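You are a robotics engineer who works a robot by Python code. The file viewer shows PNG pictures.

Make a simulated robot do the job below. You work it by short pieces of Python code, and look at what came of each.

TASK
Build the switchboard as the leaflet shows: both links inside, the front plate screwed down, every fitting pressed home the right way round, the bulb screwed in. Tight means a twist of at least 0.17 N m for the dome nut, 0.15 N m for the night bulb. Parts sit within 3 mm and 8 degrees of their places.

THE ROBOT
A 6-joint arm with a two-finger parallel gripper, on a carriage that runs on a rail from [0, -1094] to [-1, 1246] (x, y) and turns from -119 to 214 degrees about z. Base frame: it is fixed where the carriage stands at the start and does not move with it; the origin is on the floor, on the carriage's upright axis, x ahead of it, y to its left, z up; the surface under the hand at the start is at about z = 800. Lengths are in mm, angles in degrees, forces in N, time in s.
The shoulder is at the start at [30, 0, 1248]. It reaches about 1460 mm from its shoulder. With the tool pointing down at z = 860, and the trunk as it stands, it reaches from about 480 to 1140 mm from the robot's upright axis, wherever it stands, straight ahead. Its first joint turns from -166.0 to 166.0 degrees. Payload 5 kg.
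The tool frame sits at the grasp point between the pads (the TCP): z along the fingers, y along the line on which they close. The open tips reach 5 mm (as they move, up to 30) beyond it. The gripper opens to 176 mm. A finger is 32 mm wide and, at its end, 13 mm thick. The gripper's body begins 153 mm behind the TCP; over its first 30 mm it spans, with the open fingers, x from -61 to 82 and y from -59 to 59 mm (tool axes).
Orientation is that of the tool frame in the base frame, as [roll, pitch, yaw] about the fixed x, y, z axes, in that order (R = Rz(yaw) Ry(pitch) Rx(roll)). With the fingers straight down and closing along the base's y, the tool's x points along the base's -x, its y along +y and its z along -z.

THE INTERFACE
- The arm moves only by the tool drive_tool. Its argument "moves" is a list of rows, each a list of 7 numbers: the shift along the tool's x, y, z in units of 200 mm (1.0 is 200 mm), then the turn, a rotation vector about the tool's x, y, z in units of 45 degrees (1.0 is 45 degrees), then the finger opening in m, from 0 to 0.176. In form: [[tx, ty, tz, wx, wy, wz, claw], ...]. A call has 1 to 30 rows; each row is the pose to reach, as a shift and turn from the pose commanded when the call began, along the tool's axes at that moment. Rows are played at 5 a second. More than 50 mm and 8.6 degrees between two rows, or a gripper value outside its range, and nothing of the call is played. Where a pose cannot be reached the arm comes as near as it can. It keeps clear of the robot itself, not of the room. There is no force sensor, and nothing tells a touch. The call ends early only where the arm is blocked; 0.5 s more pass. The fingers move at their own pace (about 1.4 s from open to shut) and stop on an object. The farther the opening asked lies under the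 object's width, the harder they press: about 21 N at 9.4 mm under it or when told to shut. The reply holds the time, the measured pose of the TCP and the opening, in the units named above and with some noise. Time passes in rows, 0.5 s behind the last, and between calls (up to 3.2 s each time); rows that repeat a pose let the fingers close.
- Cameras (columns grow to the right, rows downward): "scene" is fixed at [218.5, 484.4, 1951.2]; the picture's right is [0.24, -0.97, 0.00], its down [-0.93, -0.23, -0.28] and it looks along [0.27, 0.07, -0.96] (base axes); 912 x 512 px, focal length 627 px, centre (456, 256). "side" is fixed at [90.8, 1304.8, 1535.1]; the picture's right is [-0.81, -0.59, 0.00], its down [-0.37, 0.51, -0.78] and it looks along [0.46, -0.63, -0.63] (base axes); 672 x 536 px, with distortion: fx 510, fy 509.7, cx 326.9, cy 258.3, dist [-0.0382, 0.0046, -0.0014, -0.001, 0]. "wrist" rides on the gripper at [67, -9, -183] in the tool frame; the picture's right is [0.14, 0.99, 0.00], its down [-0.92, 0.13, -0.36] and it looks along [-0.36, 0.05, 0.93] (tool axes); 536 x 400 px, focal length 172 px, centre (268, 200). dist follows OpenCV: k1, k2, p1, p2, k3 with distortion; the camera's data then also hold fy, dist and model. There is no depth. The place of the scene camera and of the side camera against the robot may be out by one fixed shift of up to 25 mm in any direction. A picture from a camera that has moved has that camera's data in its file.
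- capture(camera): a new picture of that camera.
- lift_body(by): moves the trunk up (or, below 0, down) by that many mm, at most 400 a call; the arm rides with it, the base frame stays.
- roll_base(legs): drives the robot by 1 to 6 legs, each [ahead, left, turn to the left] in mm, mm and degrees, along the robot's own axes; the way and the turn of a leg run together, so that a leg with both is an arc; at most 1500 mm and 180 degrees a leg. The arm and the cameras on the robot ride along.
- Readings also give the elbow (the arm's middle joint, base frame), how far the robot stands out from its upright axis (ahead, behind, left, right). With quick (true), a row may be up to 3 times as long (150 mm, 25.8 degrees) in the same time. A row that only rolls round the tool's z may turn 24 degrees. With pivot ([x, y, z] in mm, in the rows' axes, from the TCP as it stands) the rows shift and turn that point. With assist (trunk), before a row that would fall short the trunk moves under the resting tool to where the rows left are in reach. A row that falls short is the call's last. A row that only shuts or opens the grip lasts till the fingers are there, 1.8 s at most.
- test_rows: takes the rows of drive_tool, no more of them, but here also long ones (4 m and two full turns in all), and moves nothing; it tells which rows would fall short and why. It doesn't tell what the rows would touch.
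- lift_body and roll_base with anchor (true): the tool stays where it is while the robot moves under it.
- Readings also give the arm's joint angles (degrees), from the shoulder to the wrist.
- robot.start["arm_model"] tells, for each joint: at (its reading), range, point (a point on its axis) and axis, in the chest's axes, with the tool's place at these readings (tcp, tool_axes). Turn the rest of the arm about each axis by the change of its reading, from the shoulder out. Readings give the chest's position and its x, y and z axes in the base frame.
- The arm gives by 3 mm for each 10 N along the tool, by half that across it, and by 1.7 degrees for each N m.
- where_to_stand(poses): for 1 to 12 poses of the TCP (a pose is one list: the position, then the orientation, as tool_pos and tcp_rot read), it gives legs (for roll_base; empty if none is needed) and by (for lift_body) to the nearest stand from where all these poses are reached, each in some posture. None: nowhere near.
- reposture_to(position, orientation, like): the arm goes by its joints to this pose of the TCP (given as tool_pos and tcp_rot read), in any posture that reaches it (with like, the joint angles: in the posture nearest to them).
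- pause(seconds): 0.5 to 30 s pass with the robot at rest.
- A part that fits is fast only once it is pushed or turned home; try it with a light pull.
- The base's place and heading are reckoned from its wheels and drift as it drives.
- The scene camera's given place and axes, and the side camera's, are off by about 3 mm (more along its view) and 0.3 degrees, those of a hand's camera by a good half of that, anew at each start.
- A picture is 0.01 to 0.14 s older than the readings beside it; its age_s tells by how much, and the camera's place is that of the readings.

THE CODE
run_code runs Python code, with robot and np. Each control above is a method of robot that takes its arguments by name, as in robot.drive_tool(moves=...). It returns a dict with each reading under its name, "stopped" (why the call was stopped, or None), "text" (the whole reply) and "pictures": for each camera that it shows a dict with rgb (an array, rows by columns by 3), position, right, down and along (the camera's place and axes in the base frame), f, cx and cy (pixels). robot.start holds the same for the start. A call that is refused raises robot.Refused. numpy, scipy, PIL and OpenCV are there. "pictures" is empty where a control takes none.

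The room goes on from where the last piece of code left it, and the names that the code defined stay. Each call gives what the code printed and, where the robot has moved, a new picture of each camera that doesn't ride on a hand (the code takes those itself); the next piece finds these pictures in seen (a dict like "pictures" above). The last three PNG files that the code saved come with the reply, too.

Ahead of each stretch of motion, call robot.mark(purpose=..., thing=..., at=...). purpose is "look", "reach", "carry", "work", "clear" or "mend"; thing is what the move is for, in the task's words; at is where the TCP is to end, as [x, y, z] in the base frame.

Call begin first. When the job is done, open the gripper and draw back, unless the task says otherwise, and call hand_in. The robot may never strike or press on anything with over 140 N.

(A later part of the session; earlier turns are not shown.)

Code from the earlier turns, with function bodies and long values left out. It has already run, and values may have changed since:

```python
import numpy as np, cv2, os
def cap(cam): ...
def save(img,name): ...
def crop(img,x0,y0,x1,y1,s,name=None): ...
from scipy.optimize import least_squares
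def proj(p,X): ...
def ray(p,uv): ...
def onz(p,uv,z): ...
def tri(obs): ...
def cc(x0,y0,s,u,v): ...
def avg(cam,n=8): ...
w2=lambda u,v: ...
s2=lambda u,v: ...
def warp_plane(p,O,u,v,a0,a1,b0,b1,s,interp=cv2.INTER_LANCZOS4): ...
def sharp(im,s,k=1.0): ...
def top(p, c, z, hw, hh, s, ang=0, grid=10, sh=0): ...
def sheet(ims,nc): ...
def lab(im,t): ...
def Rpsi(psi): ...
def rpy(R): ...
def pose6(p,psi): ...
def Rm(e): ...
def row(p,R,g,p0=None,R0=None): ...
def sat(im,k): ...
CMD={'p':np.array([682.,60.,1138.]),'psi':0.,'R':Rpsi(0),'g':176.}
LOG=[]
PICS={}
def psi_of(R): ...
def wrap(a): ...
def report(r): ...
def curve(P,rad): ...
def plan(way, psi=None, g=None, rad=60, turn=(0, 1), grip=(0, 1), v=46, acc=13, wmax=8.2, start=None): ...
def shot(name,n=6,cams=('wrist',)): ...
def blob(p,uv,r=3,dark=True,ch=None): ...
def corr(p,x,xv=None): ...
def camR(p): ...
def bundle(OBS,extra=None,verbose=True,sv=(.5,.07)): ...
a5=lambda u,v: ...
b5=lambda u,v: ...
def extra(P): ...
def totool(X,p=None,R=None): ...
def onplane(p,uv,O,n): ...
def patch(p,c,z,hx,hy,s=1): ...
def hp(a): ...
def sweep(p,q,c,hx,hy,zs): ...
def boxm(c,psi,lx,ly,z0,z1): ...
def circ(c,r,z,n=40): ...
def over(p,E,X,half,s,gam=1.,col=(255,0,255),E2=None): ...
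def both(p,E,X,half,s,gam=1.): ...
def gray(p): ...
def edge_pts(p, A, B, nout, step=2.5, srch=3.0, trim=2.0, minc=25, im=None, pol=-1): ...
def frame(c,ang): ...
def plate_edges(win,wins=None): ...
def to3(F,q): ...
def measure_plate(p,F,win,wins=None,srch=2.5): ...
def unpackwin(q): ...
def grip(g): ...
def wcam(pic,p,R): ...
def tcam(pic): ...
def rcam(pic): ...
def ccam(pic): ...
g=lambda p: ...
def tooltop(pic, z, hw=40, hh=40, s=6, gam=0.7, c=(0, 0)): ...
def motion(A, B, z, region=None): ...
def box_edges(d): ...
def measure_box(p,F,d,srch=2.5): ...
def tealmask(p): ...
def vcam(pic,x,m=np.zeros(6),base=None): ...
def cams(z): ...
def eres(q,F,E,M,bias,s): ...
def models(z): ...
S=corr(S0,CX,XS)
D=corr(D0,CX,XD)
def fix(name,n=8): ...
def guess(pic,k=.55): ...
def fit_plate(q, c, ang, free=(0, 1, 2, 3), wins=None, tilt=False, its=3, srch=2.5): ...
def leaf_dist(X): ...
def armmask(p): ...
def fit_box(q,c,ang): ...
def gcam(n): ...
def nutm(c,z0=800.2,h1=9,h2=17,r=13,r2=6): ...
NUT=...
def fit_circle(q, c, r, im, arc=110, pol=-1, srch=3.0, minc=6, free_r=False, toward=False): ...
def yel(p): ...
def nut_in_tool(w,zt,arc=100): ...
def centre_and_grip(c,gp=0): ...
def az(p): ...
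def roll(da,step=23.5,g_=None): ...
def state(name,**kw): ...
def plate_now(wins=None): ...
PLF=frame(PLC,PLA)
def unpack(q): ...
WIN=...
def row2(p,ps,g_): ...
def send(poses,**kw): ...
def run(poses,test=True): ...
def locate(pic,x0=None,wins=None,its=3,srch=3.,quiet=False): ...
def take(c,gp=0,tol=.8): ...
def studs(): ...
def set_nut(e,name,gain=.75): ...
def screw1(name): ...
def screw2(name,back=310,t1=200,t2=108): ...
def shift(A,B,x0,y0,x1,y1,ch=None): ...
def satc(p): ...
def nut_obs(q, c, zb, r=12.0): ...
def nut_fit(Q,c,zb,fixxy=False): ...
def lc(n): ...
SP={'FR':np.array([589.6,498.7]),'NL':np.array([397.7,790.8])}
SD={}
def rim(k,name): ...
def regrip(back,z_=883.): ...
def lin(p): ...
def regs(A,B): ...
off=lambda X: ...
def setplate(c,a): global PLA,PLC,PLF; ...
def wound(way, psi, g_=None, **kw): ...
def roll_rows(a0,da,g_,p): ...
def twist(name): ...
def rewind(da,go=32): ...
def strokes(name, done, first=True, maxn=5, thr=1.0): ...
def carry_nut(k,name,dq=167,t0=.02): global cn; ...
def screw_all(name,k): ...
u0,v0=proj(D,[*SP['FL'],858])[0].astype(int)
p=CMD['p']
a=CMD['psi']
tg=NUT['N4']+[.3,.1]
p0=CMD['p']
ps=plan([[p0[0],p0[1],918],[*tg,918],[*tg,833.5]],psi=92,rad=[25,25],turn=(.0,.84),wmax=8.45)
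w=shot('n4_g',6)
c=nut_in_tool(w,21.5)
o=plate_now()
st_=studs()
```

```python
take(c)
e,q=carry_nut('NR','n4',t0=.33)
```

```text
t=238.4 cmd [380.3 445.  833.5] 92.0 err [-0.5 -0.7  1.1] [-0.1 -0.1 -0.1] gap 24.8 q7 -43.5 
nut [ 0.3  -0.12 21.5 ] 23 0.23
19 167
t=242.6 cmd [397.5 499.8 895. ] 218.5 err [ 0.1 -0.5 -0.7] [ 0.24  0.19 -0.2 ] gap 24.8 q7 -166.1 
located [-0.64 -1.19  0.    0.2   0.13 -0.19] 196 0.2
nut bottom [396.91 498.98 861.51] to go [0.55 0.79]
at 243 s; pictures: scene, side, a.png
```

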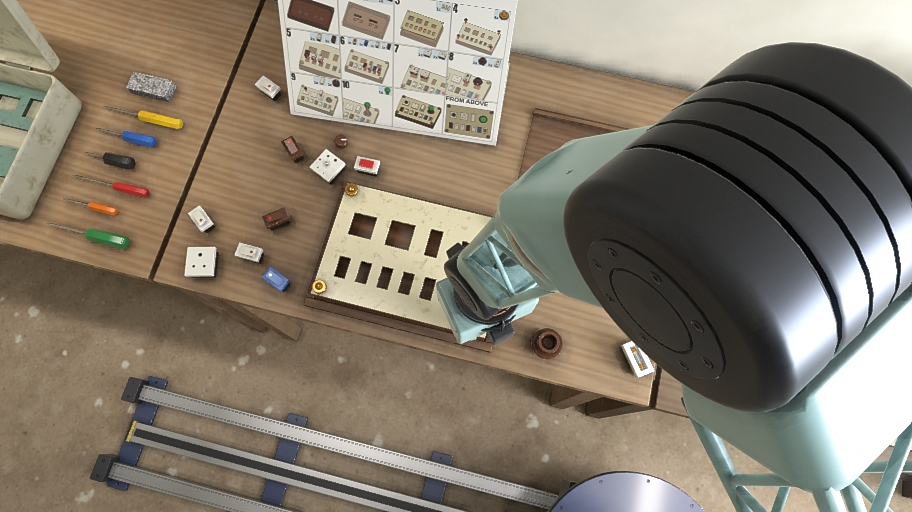

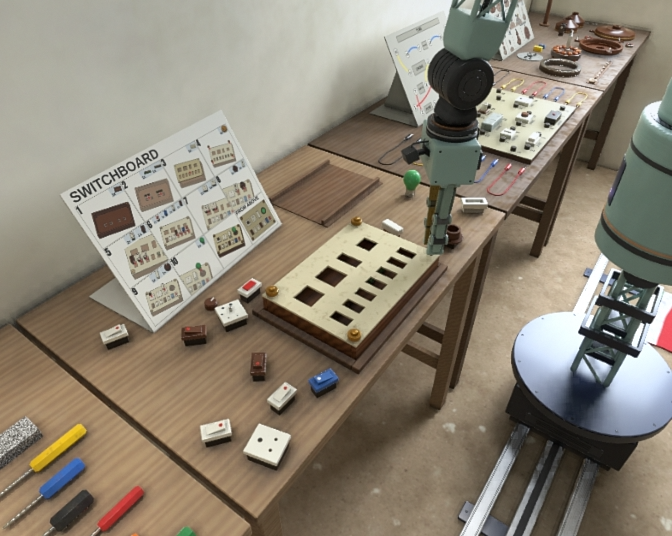

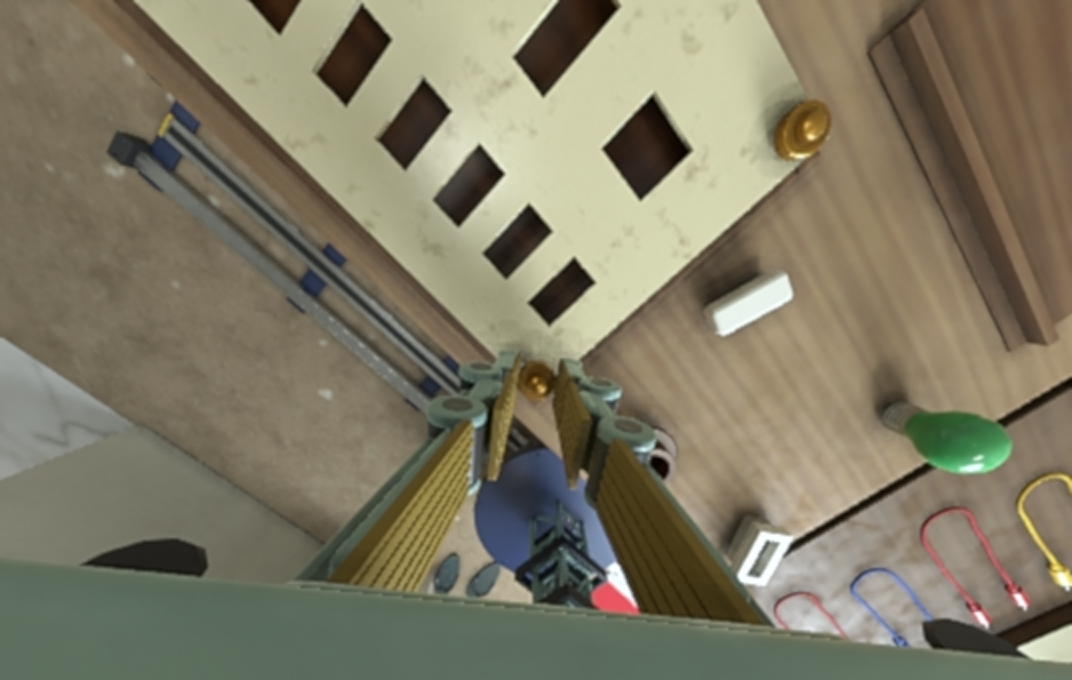

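```python
w,q=set_nut(e,'n4')
zt=(q['tp'][2]+w['read']['tool_pos'][2])/2; print(zt)
if 885.8<zt<889:
    robot.mark(purpose='work',thing='dome nut',at=[*studs()['NR'],882.5])
    send(roll_rows(CMD['psi'],-334,0,CMD['p'])); twist('n4_s1')
    for i in range(3):
        rewind(334); send(roll_rows(CMD['psi'],-334,0,CMD['p'])); twist('n4_s%d'%(i+2))
    rewind(334); send(roll_rows(CMD['psi'],-69-CMD['psi'],0,CMD['p'])); twist('n4_s5')
    SP.update(studs()); rim('NR','nr_a')
```

```text
t=243.7 cmd [397.9 500.4 883. ] 218.5 err [ 0.5 -0.3  3.1] [0.16 0.12 0.2 ] gap 24.8 q7 -166.0 
located [-1.08 -0.93  3.9   0.18  0.14  0.12] 197 0.17
   true tcp [396.8  499.44 886.9 ] twist 0.12
   vs stud [('NR', array([-0.66, -0.33]))]
886.501690607568
t=248.0 cmd [397.9 500.4 883. ] -115.5 err [-0.2 -0.1  1.4] [ 0.05 -0.13 -0.01] gap 24.8 q7 169.4 
   true tcp [396.94 499.19 884.17] twist 0.58 221
t=253.2 cmd [397.9 500.4 883. ] 218.5 err [0.2 0.  0.6] [ 0.14 -0.02  0.1 ] gap 23.3 q7 -165.4 
t=258.3 cmd [397.9 500.4 883. ] -115.5 err [-0.2  0.  -0.5] [ 0.   0.  -0.2] gap 23.3 q7 168.5 
   true tcp [397.18 499.7  882.52] twist -0.23 225
t=264.4 cmd [397.9 500.4 883. ] 218.5 err [-0.1  1.2  0.7] [-0.  -0.   0.2] gap 25.0 q7 -164.4 
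t=268.9 cmd [397.9 500.4 883. ] -115.5 err [ 0.9 -0.8 -0.2] [-0.05  0.13 -0.51] gap 23.3 q7 169.3 
   true tcp [397.   499.32 882.76] twist -0.43 227
t=274.1 cmd [397.9 500.4 883. ] 218.5 err [0.4 0.3 0.8] [-0.06  0.08  0.1 ] gap 25.0 q7 -165.1 
t=278.4 cmd [397.9 500.4 883. ] -115.5 err [ 0.8 -0.4 -1.7] [ 0.   0.  -0.1] gap 23.3 q7 169.6 
   true tcp [396.87 499.14 882.28] twist 0.81 219
t=283.8 cmd [397.9 500.4 883. ] 218.5 err [-0.5  1.2  0.3] [-0.06  0.08 -0.2 ] gap 24.8 q7 -165.0 
t=287.5 cmd [397.9 500.4 883. ] -69.0 err [-0.4 -0.7  1.3] [-0.12 -0.26 -0.4 ] gap 24.4 q7 124.0 
   true tcp [397.45 499.3  883.4 ] twist 0.56 263
   rim nr_a 853.95 (23, np.float64(0.17))
at 288 s; pictures: scene, side, b.png
```

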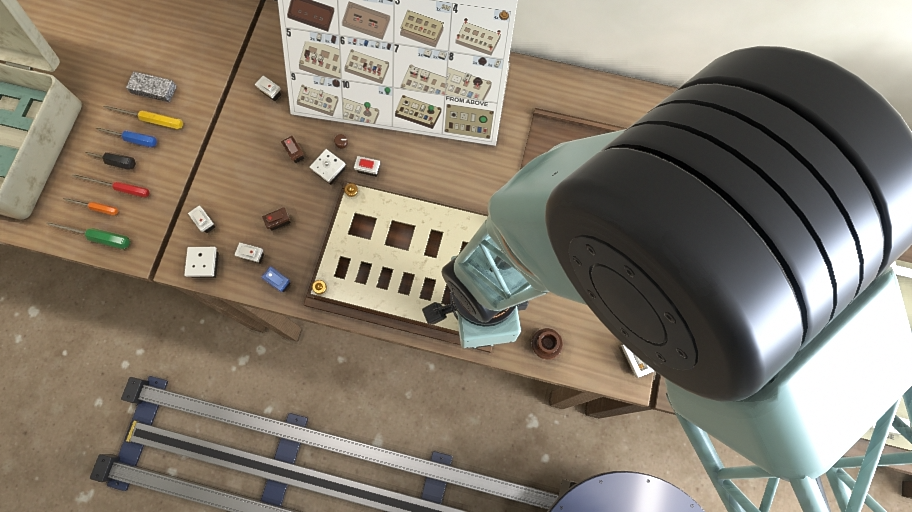

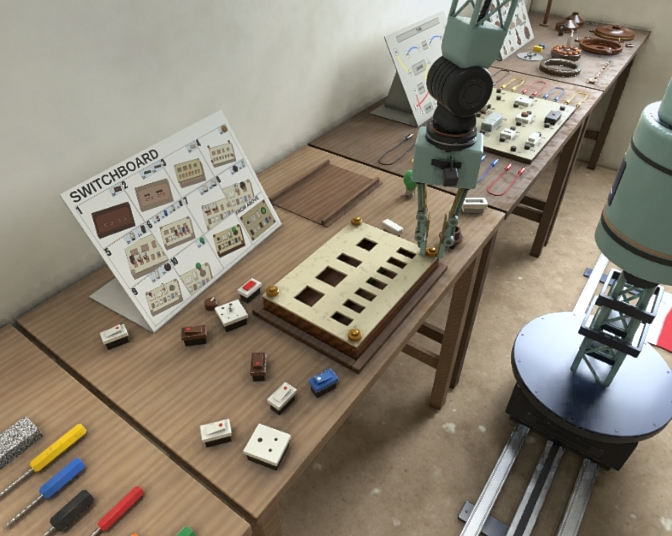

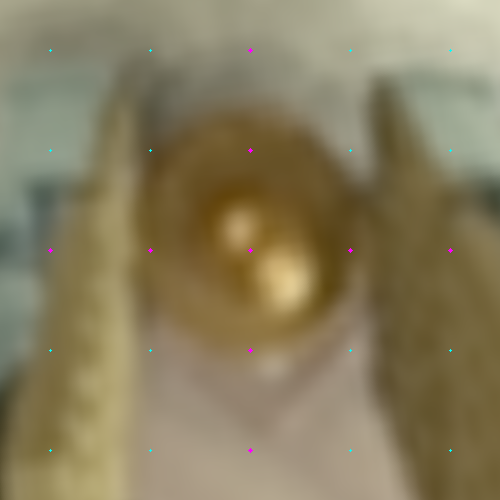

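```python
p=CMD['p']; a=CMD['psi']
send([(p,a-6,0),(p,a-12,0),(p,a-15,0)]); twist('n4_s6')
```

```text
t=288.4 cmd [397.9 500.4 883. ] -84.0 err [-0.3 -0.7  1.3] [-0.1  -0.01  0.5 ] gap 24.1 q7 137.4 
   true tcp [397.38 499.44 883.28] twist 0.61 267
at 288 s; pictures: scene, side
```

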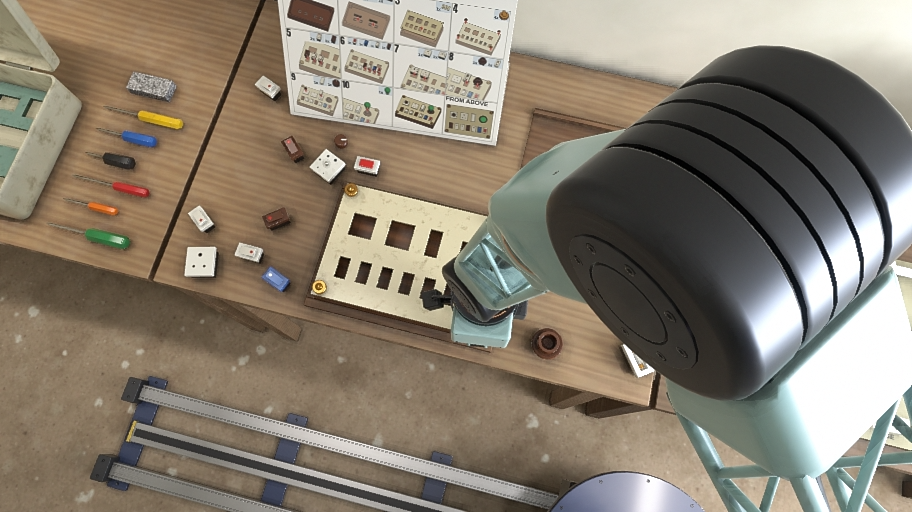

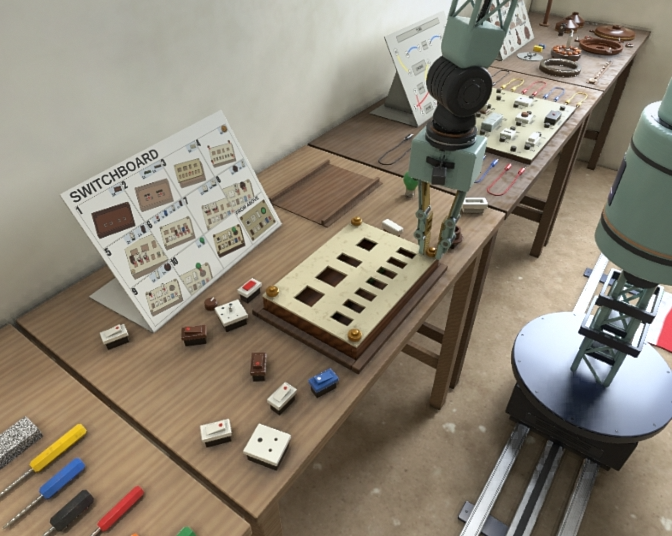

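```python
p=CMD['p']; a=CMD['psi']
send([(p,a-5,0),(p,a-10,0),(p,a-12,0)]); twist('n4_s7')
```

```text
t=289.3 cmd [397.9 500.4 883. ] -96.0 err [-0.2 -0.6  1.2] [-0.2   0.02  0.3 ] gap 24.7 q7 149.5 
   true tcp [397.22 499.51 883.54] twist 0.8 273
at 289 s; pictures: scene, side
```

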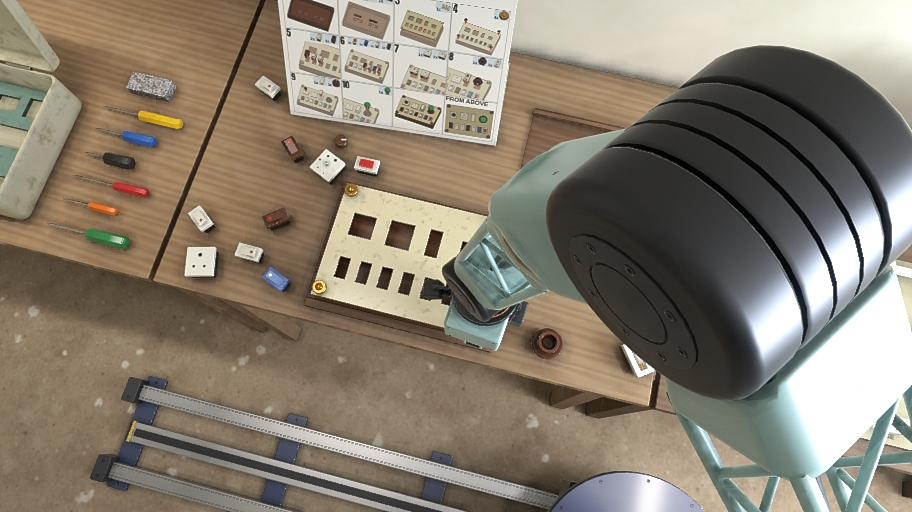

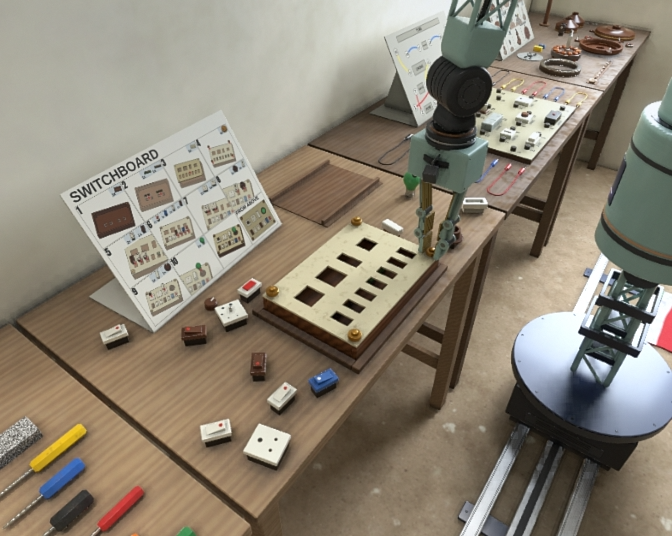

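```python
def chan(p,kind):
    im=p['rgb']; R_,G_,B_=im[...,0],im[...,1],im[...,2]
    if kind=='white': return B_
    if kind=='blue': return (B_-R_)*1.0
    if kind=='brown': return 400*(R_-G_)/(R_+G_+30)
def rect_edges(l,w_,tr=2.):
    return [(np.array([-w_/2+tr,s*l/2]),np.array([w_/2-tr,s*l/2]),np.array([0.,s])) for s in(1,-1)]+[(np.array([s*w_/2,-l/2+tr]),np.array([s*w_/2,l/2-tr]),np.array([float(s),0.])) for s in(1,-1)]
def fit_rect(Q,c,ang,l,w_,kind='white',free=(0,1,3),bias=0.,srch=3.,lim=.05,use=None):
    x=np.r_[c,ang,l,w_]; fr=list(free)
    for it in range(4):
        F=frame(x[:3],x[3]); E=rect_edges(x[4],x[5]); MM=[]
        for q in Q:
            M=[]; im=chan(q,kind); q={k:v for k,v in q.items() if k!='mask'}
            for i,(a,b,n) in enumerate(E):
                if use is not None and i not in use: continue
                A,B=to3(F,[a,b]); n3=n[0]*F[1]+n[1]*F[2]; vv=q['position']-(A+B)/2
                if (vv@n3)/abs(vv[2])>lim: continue
                t,U,N=edge_pts(q,A,B,n3,srch=srch if it==0 else 1.8,step=1.5,trim=.5,minc=6,im=im)
                if len(t): M.append((i,t,U,N))
            MM.append(M)
        def f(y):
            xx=x.copy(); xx[fr]=y; F=frame(xx[:3],xx[3]); E=rect_edges(xx[4],xx[5])
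            return np.concatenate([eres(q,F,E,M,bias,.3) for q,M in zip(Q,MM)]+[(y-x[fr])/5])
        s=least_squares(f,x[fr],loss='cauchy'); x[fr]=s.x
    return x,len(s.fun),np.median(np.abs(s.fun)).round(2)
def lcs(n): return vcam(PICS[n],PICS[n]['x'])
sN=fix('scene',16); dN=fix('side',16)
GUESS={'W3':((772,1025),-114,46,26,'white'),'Br2':((657,939),40,46,26,'brown'),'W1':((473,1057),-127,46,26,'white'),'Br1':((510,920),130,46,26,'brown'),'W2':((434,946),-92,46,26,'white'),
'BLU':((398,881),70,46,26,'blue'),'IND':((659,786),91,46,26,'white'),'SOC':((396,1026),15,56,52,'white'),'REG':((637,860),66,50,50,'white')}
FIT={}
Qs=[S,D,lcs('n3_p'),lcs('n2_p'),lcs('n3_c6')]
for k,(c,a,l,w_,kind) in GUESS.items():
    x,n_,e_=fit_rect(Qs,[*c,830],a,l,w_,kind,free=(0,1,2,3,4,5),bias=.2); FIT[k]=x; print(k,x.round(1),n_,e_)
ims=[]
for k in ('W2','Br1','SOC','REG','IND'):
    x=FIT[k]; E=boxm(x[:2],x[3],x[4],x[5],x[2]-8,x[2]); E2=boxm(x[:2],x[3],x[4]-6,x[5]-6,800.2,x[2]-8)
    ims+=[over(lcs('n3_p'),E,x[:3]-[0,0,10],32,5,.7,E2=E2),over(lcs('n2_p'),E,x[:3]-[0,0,10],40,4,.7,E2=E2),over(D,E,x[:3]-[0,0,10],26.67,6,.7,E2=E2)]
save(sheet([ims[3*i+j] for j in range(3) for i in range(5)],5),'a.png')
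```

```text
W3 [ 772 1025  830 -114   46   26] 94 0.97
Br2 [657 939 830  40  46  26] 112 4.19
W1 [ 473 1057  830 -127   46   26] 97 3.58
Br1 [510 920 830 130  46  26] 166 3.12
W2 [434 946 830 -92  46  26] 168 2.07
BLU [398 881 830  70  46  26] 154 2.07
IND [659 786 830  91  46  26] 190 1.6
SOC [ 396 1026  830   15   56   52] 162 2.74
REG [637 860 830  66  50  50] 224 2.06
at 289 s; pictures: a.png
```

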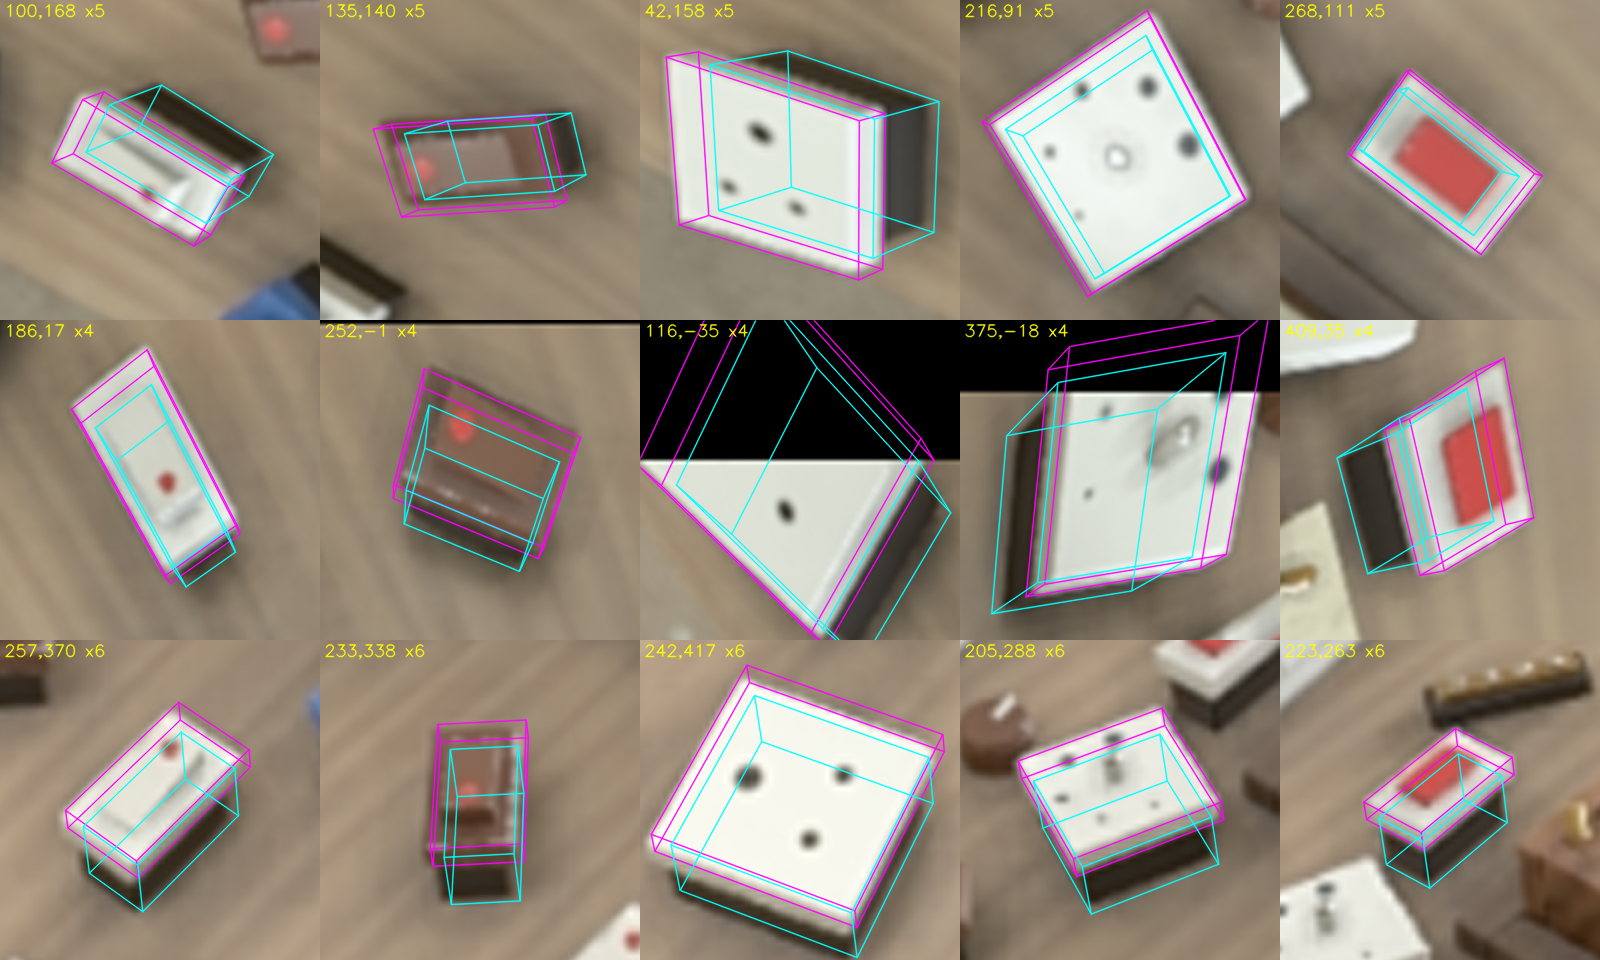

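```python
Qs=[S,lcs('n3_p'),lcs('n2_p'),lcs('n3_c6'),lcs('n2_c3'),lcs('n3_s6')]
for k,(c,a,l,w_,kind) in GUESS.items():
    x,n_,e_=fit_rect(Qs,np.array([*c,830.]),float(a),l,w_,kind,free=(0,1,2,3,4,5),bias=.2); FIT[k]=x; print(k,x.round(1),n_,e_)
Qr=[S,D,gcam('n1_g'),lcs('n4_p'),lcs('n1_t1'),lcs('n1_t4'),gcam('n3_g'),gcam('n2_g')]
for k,(c,a,l,w_) in {'FB':((419,216,830.),34.,62,32),'FC':((534,425,828.),-13.,54,20)}.items():
    x,n_,e_=fit_rect(Qr,np.array(c),a,l,w_,'white',free=(0,1,2,3,4,5),bias=.2); FIT[k]=x; print(k,x.round(1),n_,e_)
ims=[]
for k in ('FB','FC'):
    x=FIT[k]; E=boxm(x[:2],x[3],x[4],x[5],x[2]-12,x[2]); E2=boxm(x[:2],x[3],x[4]-10,x[5]-8,800.2,x[2]-12)
    for q in ([gcam('n1_g'),gcam('n3_g'),lcs('n4_p'),gcam('n2_g')] if k=='FB' else [gcam('lg_g'),gcam('lg_p'),lcs('pl_s'),lcs('n4_p')]):
        ims.append(both(q,E+E2,x[:3]-[0,0,12],50,4,.7))
save(np.hstack(ims[:4]),'a.png'); save(np.hstack(ims[4:]),'b.png')
```

```text
W3 [ 773.5 1028.3  828.3 -112.5   47.6   26.1] 127 0.47
Br2 [656.4 937.  828.1  46.8  46.   23.8] 167 0.7
W1 [ 475.  1057.1  829.  -127.    46.6   25.3] 63 0.25
Br1 [511.7 921.2 829.1 129.4  44.   23.8] 178 0.58
W2 [434.8 947.4 828.6 -91.5  45.9  26.1] 170 0.41
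BLU [399.  882.5 827.8  69.4  45.1  26.2] 155 0.34
IND [658.4 785.5 829.4  90.9  44.5  26. ] 216 0.29
SOC [ 396.1 1027.1  828.5   15.1   54.5   52.5] 124 0.19
REG [638.2 859.  829.   66.5  49.   48.7] 278 0.42
FB [419.9 215.5 830.   36.   61.5  31.6] 356 0.63
FC [536.  424.  825.6 -12.4  53.   22.1] 270 0.47
at 289 s; pictures: a.png, b.png
```

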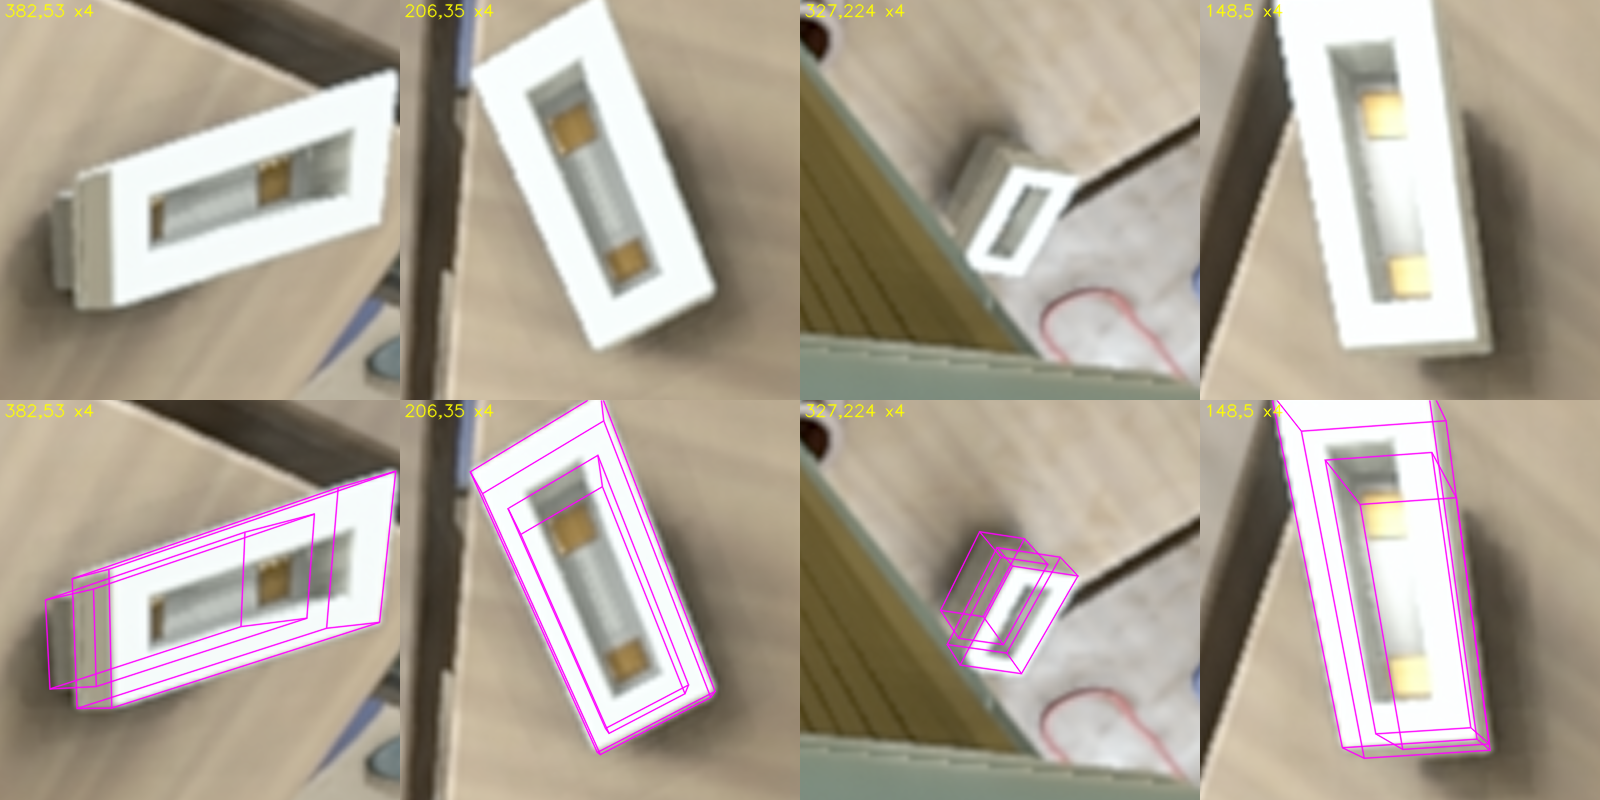

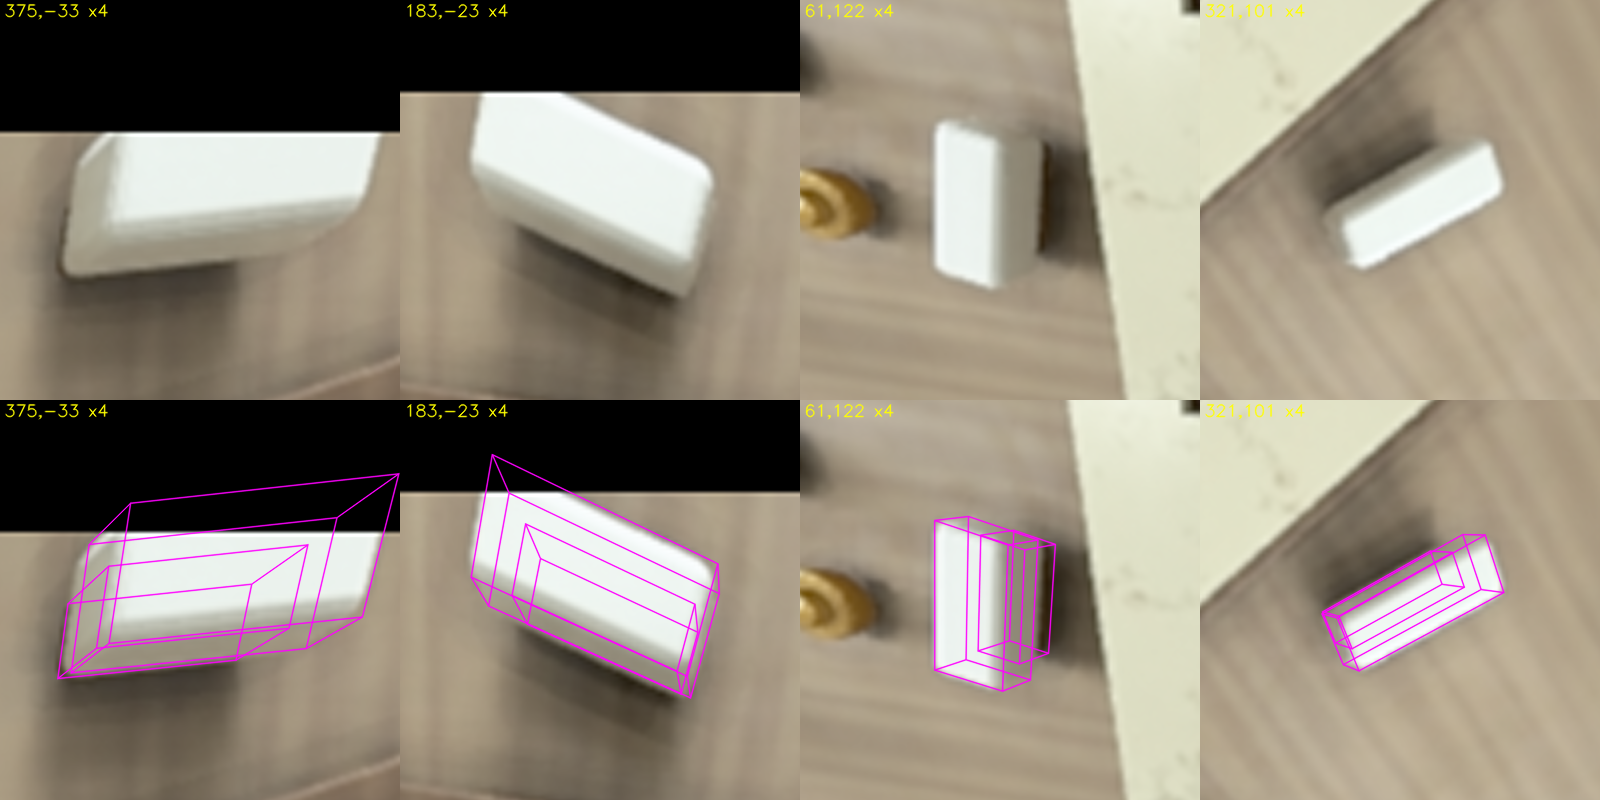

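```python
def dotpos(k,Q,ch,dark=False):
    x=FIT[k]; a=np.radians(x[3]); X=np.r_[x[:2]+8*np.array([np.cos(a),np.sin(a)]),836.]; obs=[]
    for q in Q:
        uv=proj(q,X)[0]
        if 8<uv[0]<q['rgb'].shape[1]-8 and 8<uv[1]<q['rgb'].shape[0]-8 and (q['cam']!='wrist' or uv[1]<250): obs.append((q,blob(q,uv,3.5,dark=dark,ch=ch)))
    X,e=tri(obs); d=X[:2]-x[:2]; print(k,X.round(1),np.linalg.norm(d).round(1),np.degrees(np.arctan2(d[1],d[0])).round(1),np.abs(e).max().round(2),len(obs))
for k in('W2','W1','Br1','Br2','W3'): dotpos(k,[S,D,lcs('n3_p'),lcs('n2_p')],[1,-1,0])
dotpos('BLU',[S,D,lcs('n3_p'),lcs('n2_p')],[1,0,0])
robot.mark(purpose='clear',thing='dome nut',at=[440,540,940])
grip(38); w,q=state('n4_r'); print('spring-back',motion(PICS['n4_s7'],w,835)[0])
o=plate_now(); setplate(o[1][:2]+[.1,-.15],o[1][3]+.03)
p0=CMD['p']
run(plan([[p0[0],p0[1],935],[470,545,940]],psi=-40,rad=35,turn=(.1,1),wmax=8.45))
w,q=state('pre_roll')
robot.mark(purpose='reach',thing='brown switch',at=[656,937,853.5])
r=robot.roll_base(legs=[[0,280,0]]); print(r['text'])
```

```text
W2 [434.7 938.9 836.4] 8.5 -90.7 0.25 4
W1 [ 470.4 1051.2  836.2] 7.4 -127.8 0.37 3
Br1 [506.1 927.9 836.5] 8.8 130.2 0.23 4
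Br2 [663.9 944.1 836.7] 10.3 43.0 0.57 3
W3 [ 771.8 1020.7  837.4] 7.8 -102.7 0.47 2
BLU [401.9 891.  836.5] 9.0 70.7 0.19 4
t=290.0 cmd [397.9 500.4 883. ] -96.0 err [-0.2 -0.6  1.2] [-0.1   0.01  0.2 ] gap 37.9 q7 149.8 
located [-0.58 -0.89  0.31 -0.07  0.12 -0.1 ] 274 0.38
   true tcp [397.31 499.48 883.31] twist -0.1
spring-back [ 0.    0.01 -0.11  0.05 -0.03 -0.93]
scene [494.41 644.62 849.2   -0.1 ] 174 0.35
side [494.18 645.   849.2   -0.16] 174 0.44
t=292.5 cmd [470. 545. 940.] -40.0 err [ 0.3 -0.4  1.3] [-0.22  0.05 -0.1 ] gap 37.9 q7 91.6 
located [ 0.74 -2.06 -0.33 -0.46  0.13 -0.03] 263 0.19
   true tcp [470.74 542.94 939.67] twist -0.03
clock: 294.6
tool_pos: [471.6, 825.3, 939.7]
tcp_rot: [-179.9, 0.1, 139.8]
finger_gap: 37.9
joint angles: [-51.0, 43.3, 0.0, 114.2, -0.2, 22.5, 91.3]
elbow: [332.2, 652.6, 1690.4]
trunk travel left (down, up): [-215.0, 135.0]
robot x, y, heading: [-3.7, 283.9, 0.2]
stands out: [540.0, 247.0, 1194.0, 1606.0]
chest position: [0.6, 281.4, 1248.8]
chest axes: [[1.0, -0.0015, 0.0], [0.0015, 1.0, -0.0001], [0.0, 0.0001, 1.0]]
at 295 s; pictures: scene, side
```

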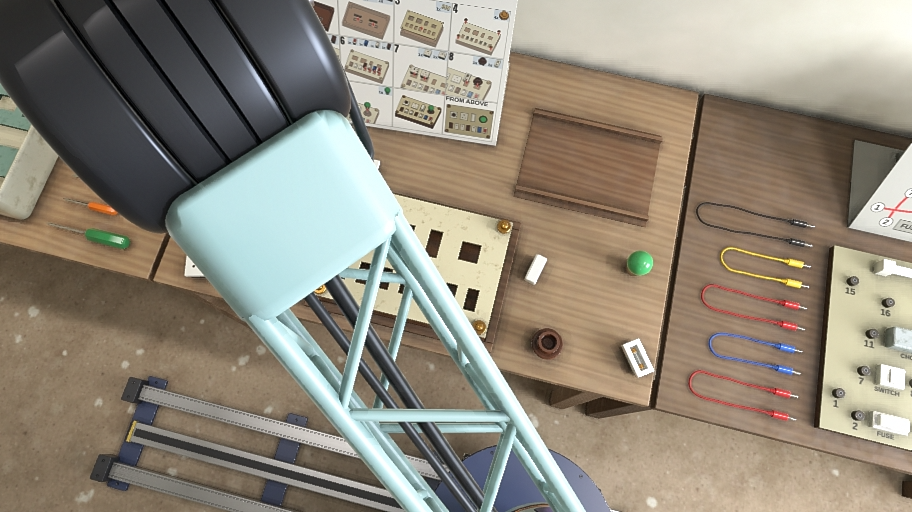

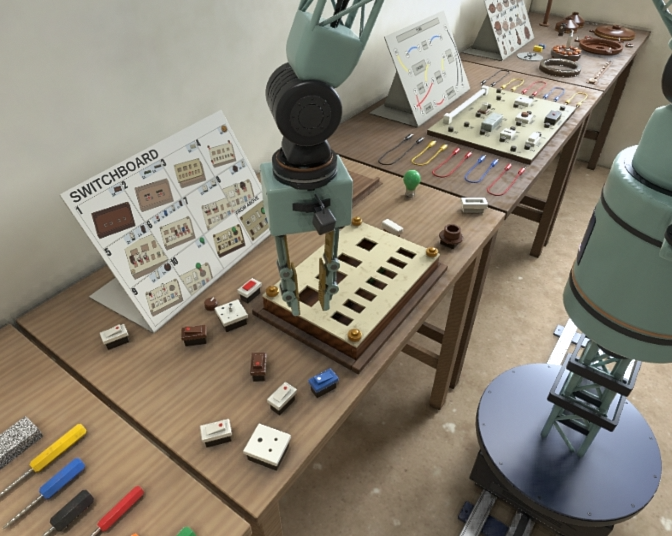

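```python
import inspect
print({k:v for k,v in r.items() if k not in('pictures','text')})
CMD['p']=np.array([470.5,825.5,940.]); BASEY=282.
report(r)
w,q=state('afterroll')
print(q['x'])
```

```text
{'stopped': None, 'clock': 294.6, 'tool_pos': [471.6, 825.3, 939.7], 'tcp_rot': [-179.9, 0.1, 139.8], 'finger_gap': 37.9, 'joint angles': [-51.0, 43.3, 0.0, 114.2, -0.2, 22.5, 91.3], 'elbow': [332.2, 652.6, 1690.4], 'trunk travel left (down, up)': [-215.0, 135.0], 'robot x, y, heading': [-3.7, 283.9, 0.2], 'stands out': [540.0, 247.0, 1194.0, 1606.0], 'chest position': [0.6, 281.4, 1248.8], 'chest axes': [[1.0, -0.0015, 0.0], [0.0015, 1.0, -0.0001], [0.0, 0.0001, 1.0]]}
t=294.6 cmd [470.5 825.5 940. ] -40.0 err [ 1.1 -0.2 -0.3] [-0.14 -0.01 -0.2 ] gap 37.9 q7 91.3 
located [ 0.71 -1.2  -0.41 -0.08 -0.15 -0.19] 135 0.26
   true tcp [471.21 824.3  939.59] twist -0.19
[ 0.71087063 -1.19963949 -0.41326429 -0.08092101 -0.14746224 -0.18997635]
at 295 s; pictures: none, as the robot has not moved
```

```python
OFF=np.array([0.7,-1.2,-0.4])
def hover_look(name,key,kind,z=828.6,l=46,w_=26,s=7,hw=45):
    w=shot(name,5); x=guess(w); x[:3]+=OFF*np.array([.6,.6,0]); q=vcam(w,x); f=FIT[key]
    xx,n,e=fit_rect([q],np.array([f[0],f[1],z]),f[3],l,w_,kind,free=(0,1,3),srch=4)
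    print(key,'wrist fit',xx.round(2),n,e,' rel. to tcp',(xx[:2]-q['tp'][:2]).round(2),'dpsi',round(xx[3]-CMD['psi']-x[5],2))
    E=boxm(xx,xx[3],l,w_,z,z)
    save(np.hstack([over(q,[],xx[:3],45,7,.6),over(q,E,xx[:3],45,7,.6)]),'a.png')
    return q,xx
robot.mark(purpose='reach',thing='brown switch',at=[657,937.5,853.5])
r=run(plan([[650,933,925],[657,937.5,885]],psi=45,g=38,rad=50,turn=(0,.9)))
q,xx=hover_look('br2_h','Br2','brown')
save(g(PICS['br2_h'])['rgb'] if isinstance(g(PICS['br2_h']),dict) else g(PICS['br2_h']),'b.png')
```

```text
t=298.1 cmd [657.  937.5 885. ] 45.0 err [ 1.4 -1.3 -1. ] [-0.07  0.07 -0.2 ] gap 37.9 q7 1.5 
Br2 wrist fit [656.78 936.02 828.6   49.02  46.    26.  ] 47 1.26  rel. to tcp [-1.41 -0.04] dpsi 4.13
at 298 s; pictures: scene, side, a.png, b.png
```

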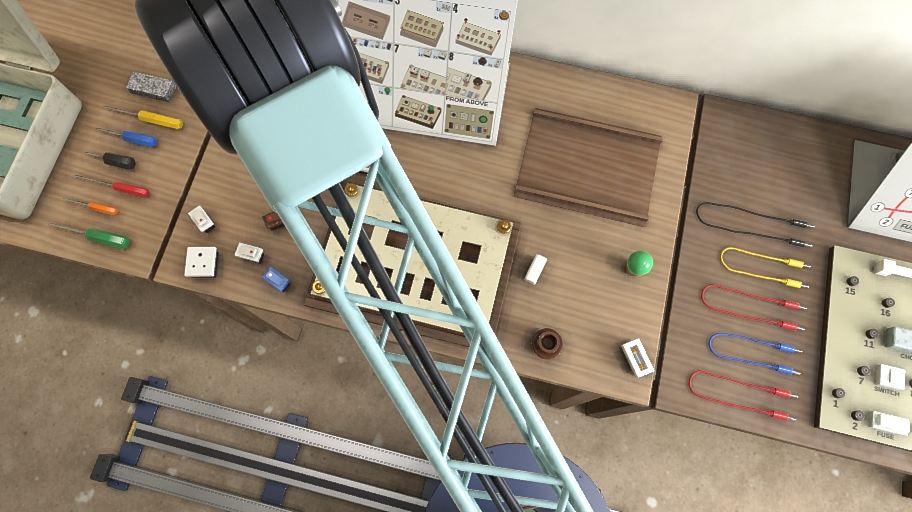

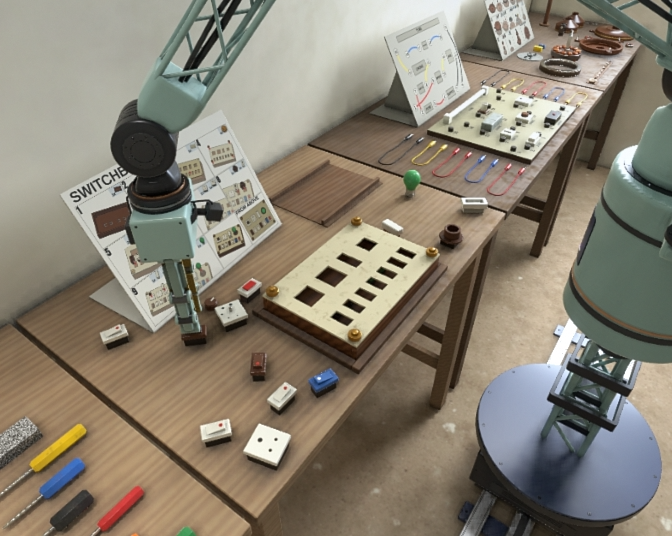

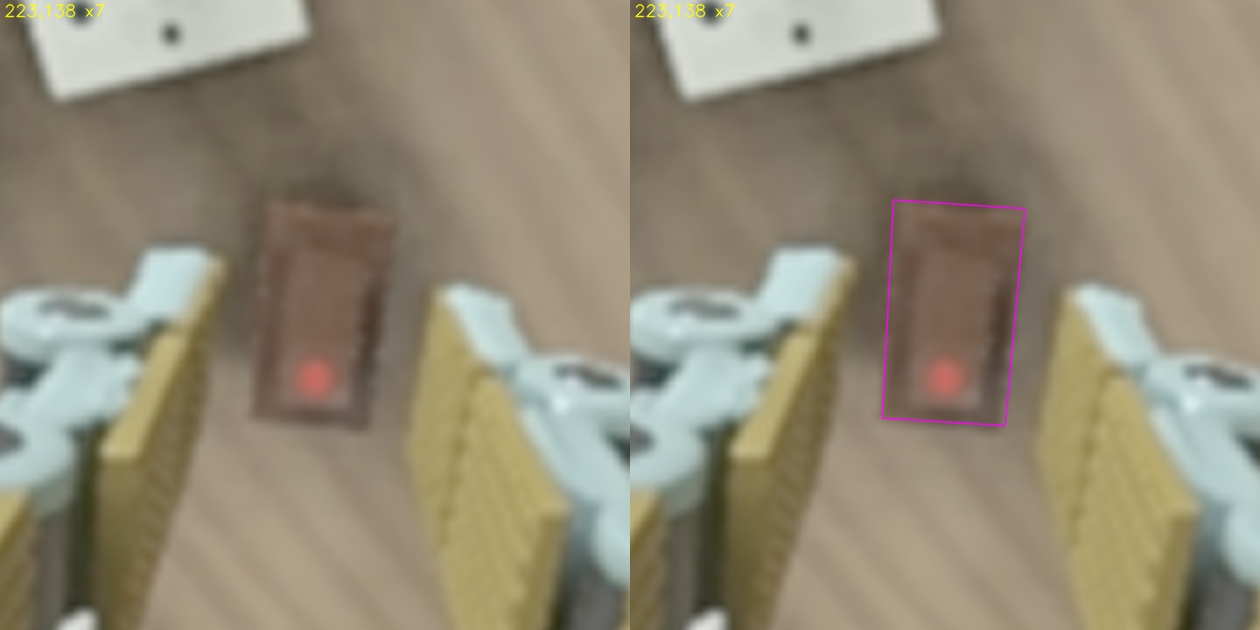

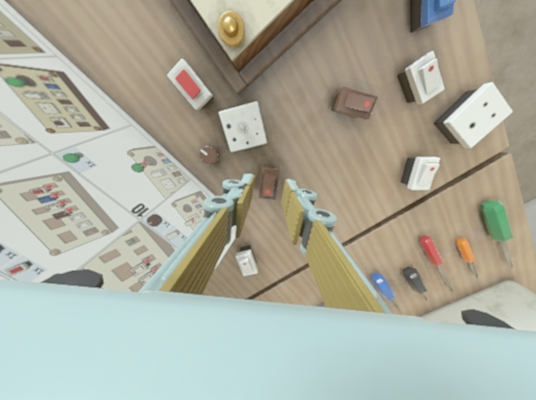

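```python
r=run(plan([[655.6,937.5,853.7]],psi=49,turn=(0,.7),v=16,acc=7))
r=grip(0)
def inhand(name,kind,l,w_,ang,zt=25.,c=(0,0),free=(0,1,3),use=None,half=45):
    # part's top face in the tool frame; tool z is along the fingers
    w=shot(name,6); R=Rpsi(0); q=wcam(w,np.zeros(3),R)   # pseudo-world: +x = psi direction
    xx,n,e=fit_rect([q],np.array([c[0],c[1],-zt]),ang,l,w_,kind,free=free,srch=3,use=use)
    print('in hand',xx.round(2),n,e)
    E=boxm(xx,xx[3],xx[4],xx[5],xx[2],xx[2])
    save(np.hstack([over(q,[],xx[:3],half,315/half,.6),over(q,E,xx[:3],half,315/half,.6)]),'a.png')
    return q,xx
q,ih=inhand('br2_g','brown',46,26,0,zt=24.6,use=(0,1))
```

```text
t=299.5 cmd [655.6 937.5 853.7] 49.0 err [0.1 0.7 0.1] [-0.22  0.06 -0.2 ] gap 37.9 q7 -2.5 
t=300.2 cmd [655.6 937.5 853.7] 49.0 err [0.1 0.7 0.1] [-0.22  0.06 -0.2 ] gap 26.4 q7 -2.5 
in hand [ -0.86  -0.   -24.6    0.07  46.    26.  ] 14 0.24
at 300 s; pictures: scene, side, a.png
```

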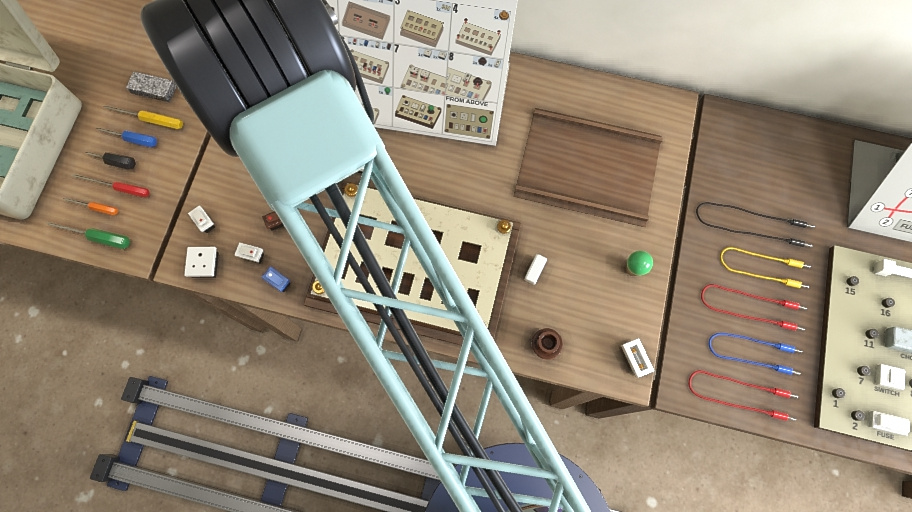

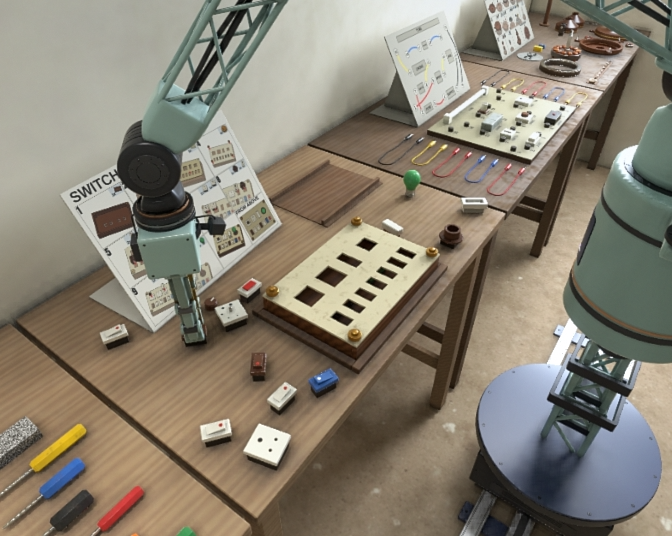

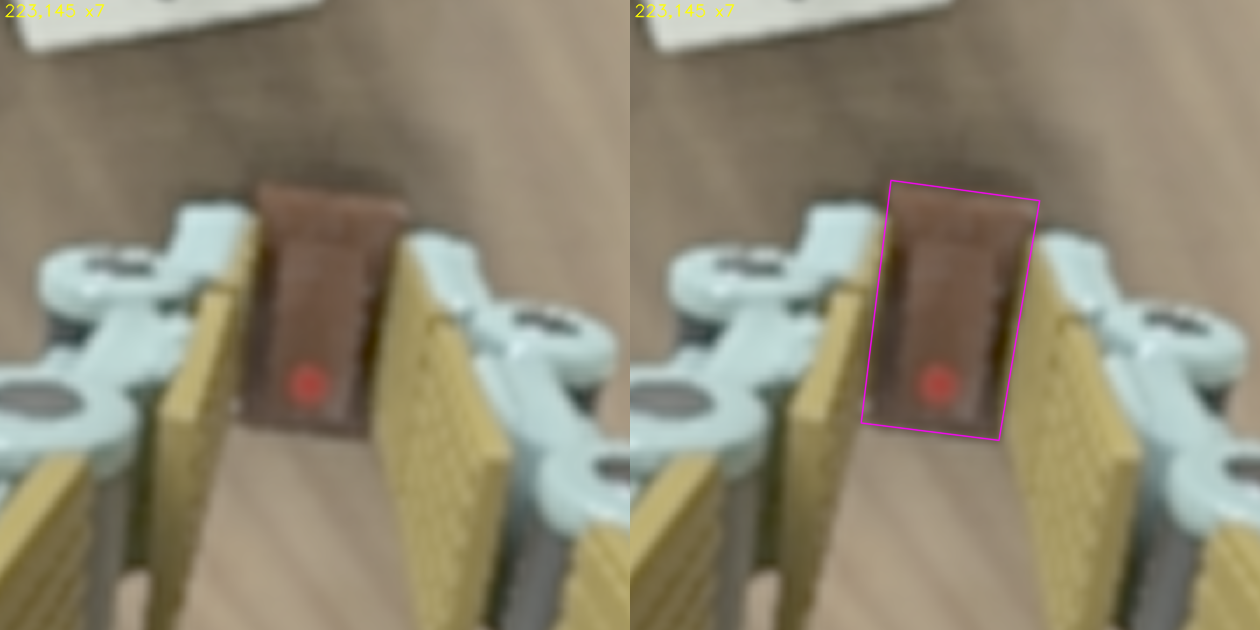

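```python
def wpos(k): return to3(PLF,[WIN[k][:2]])[0]
def goal(k,ih,psi):
    # true TCP xy that puts the held part's centre over window k
    a=np.radians(psi); c=wpos(k)[:2]
    return c-np.array([np.cos(a)*ih[0]-np.sin(a)*ih[1],np.sin(a)*ih[0]+np.cos(a)*ih[1]])
print(WIN)
print(wpos('s1'))
```

```text
{'s1': [-120, -50.1, 21.2, 40.6], 's2': [-80, -50.1, 21.2, 40.6], 's3': [-40, -50.1, 21.2, 40.6], 's4': [0, -50.1, 21.2, 40.6], 's5': [40, -50.1, 21.2, 40.6], 's6': [80, -50.1, 21.2, 40.6], 's7': [120, -50.1, 21.2, 40.6], 'reg': [-108.1, 35, 44.5, 44.3], 'soc': [-36.0, 35, 46.1, 50.4], 'fus': [27.4, 35, 25.0, 52.4], 'hol': [96.0, 35, 36.3, 36.4]}
[444.45868916 764.96320751 849.2       ]
at 300 s; pictures: none, as the robot has not moved
```

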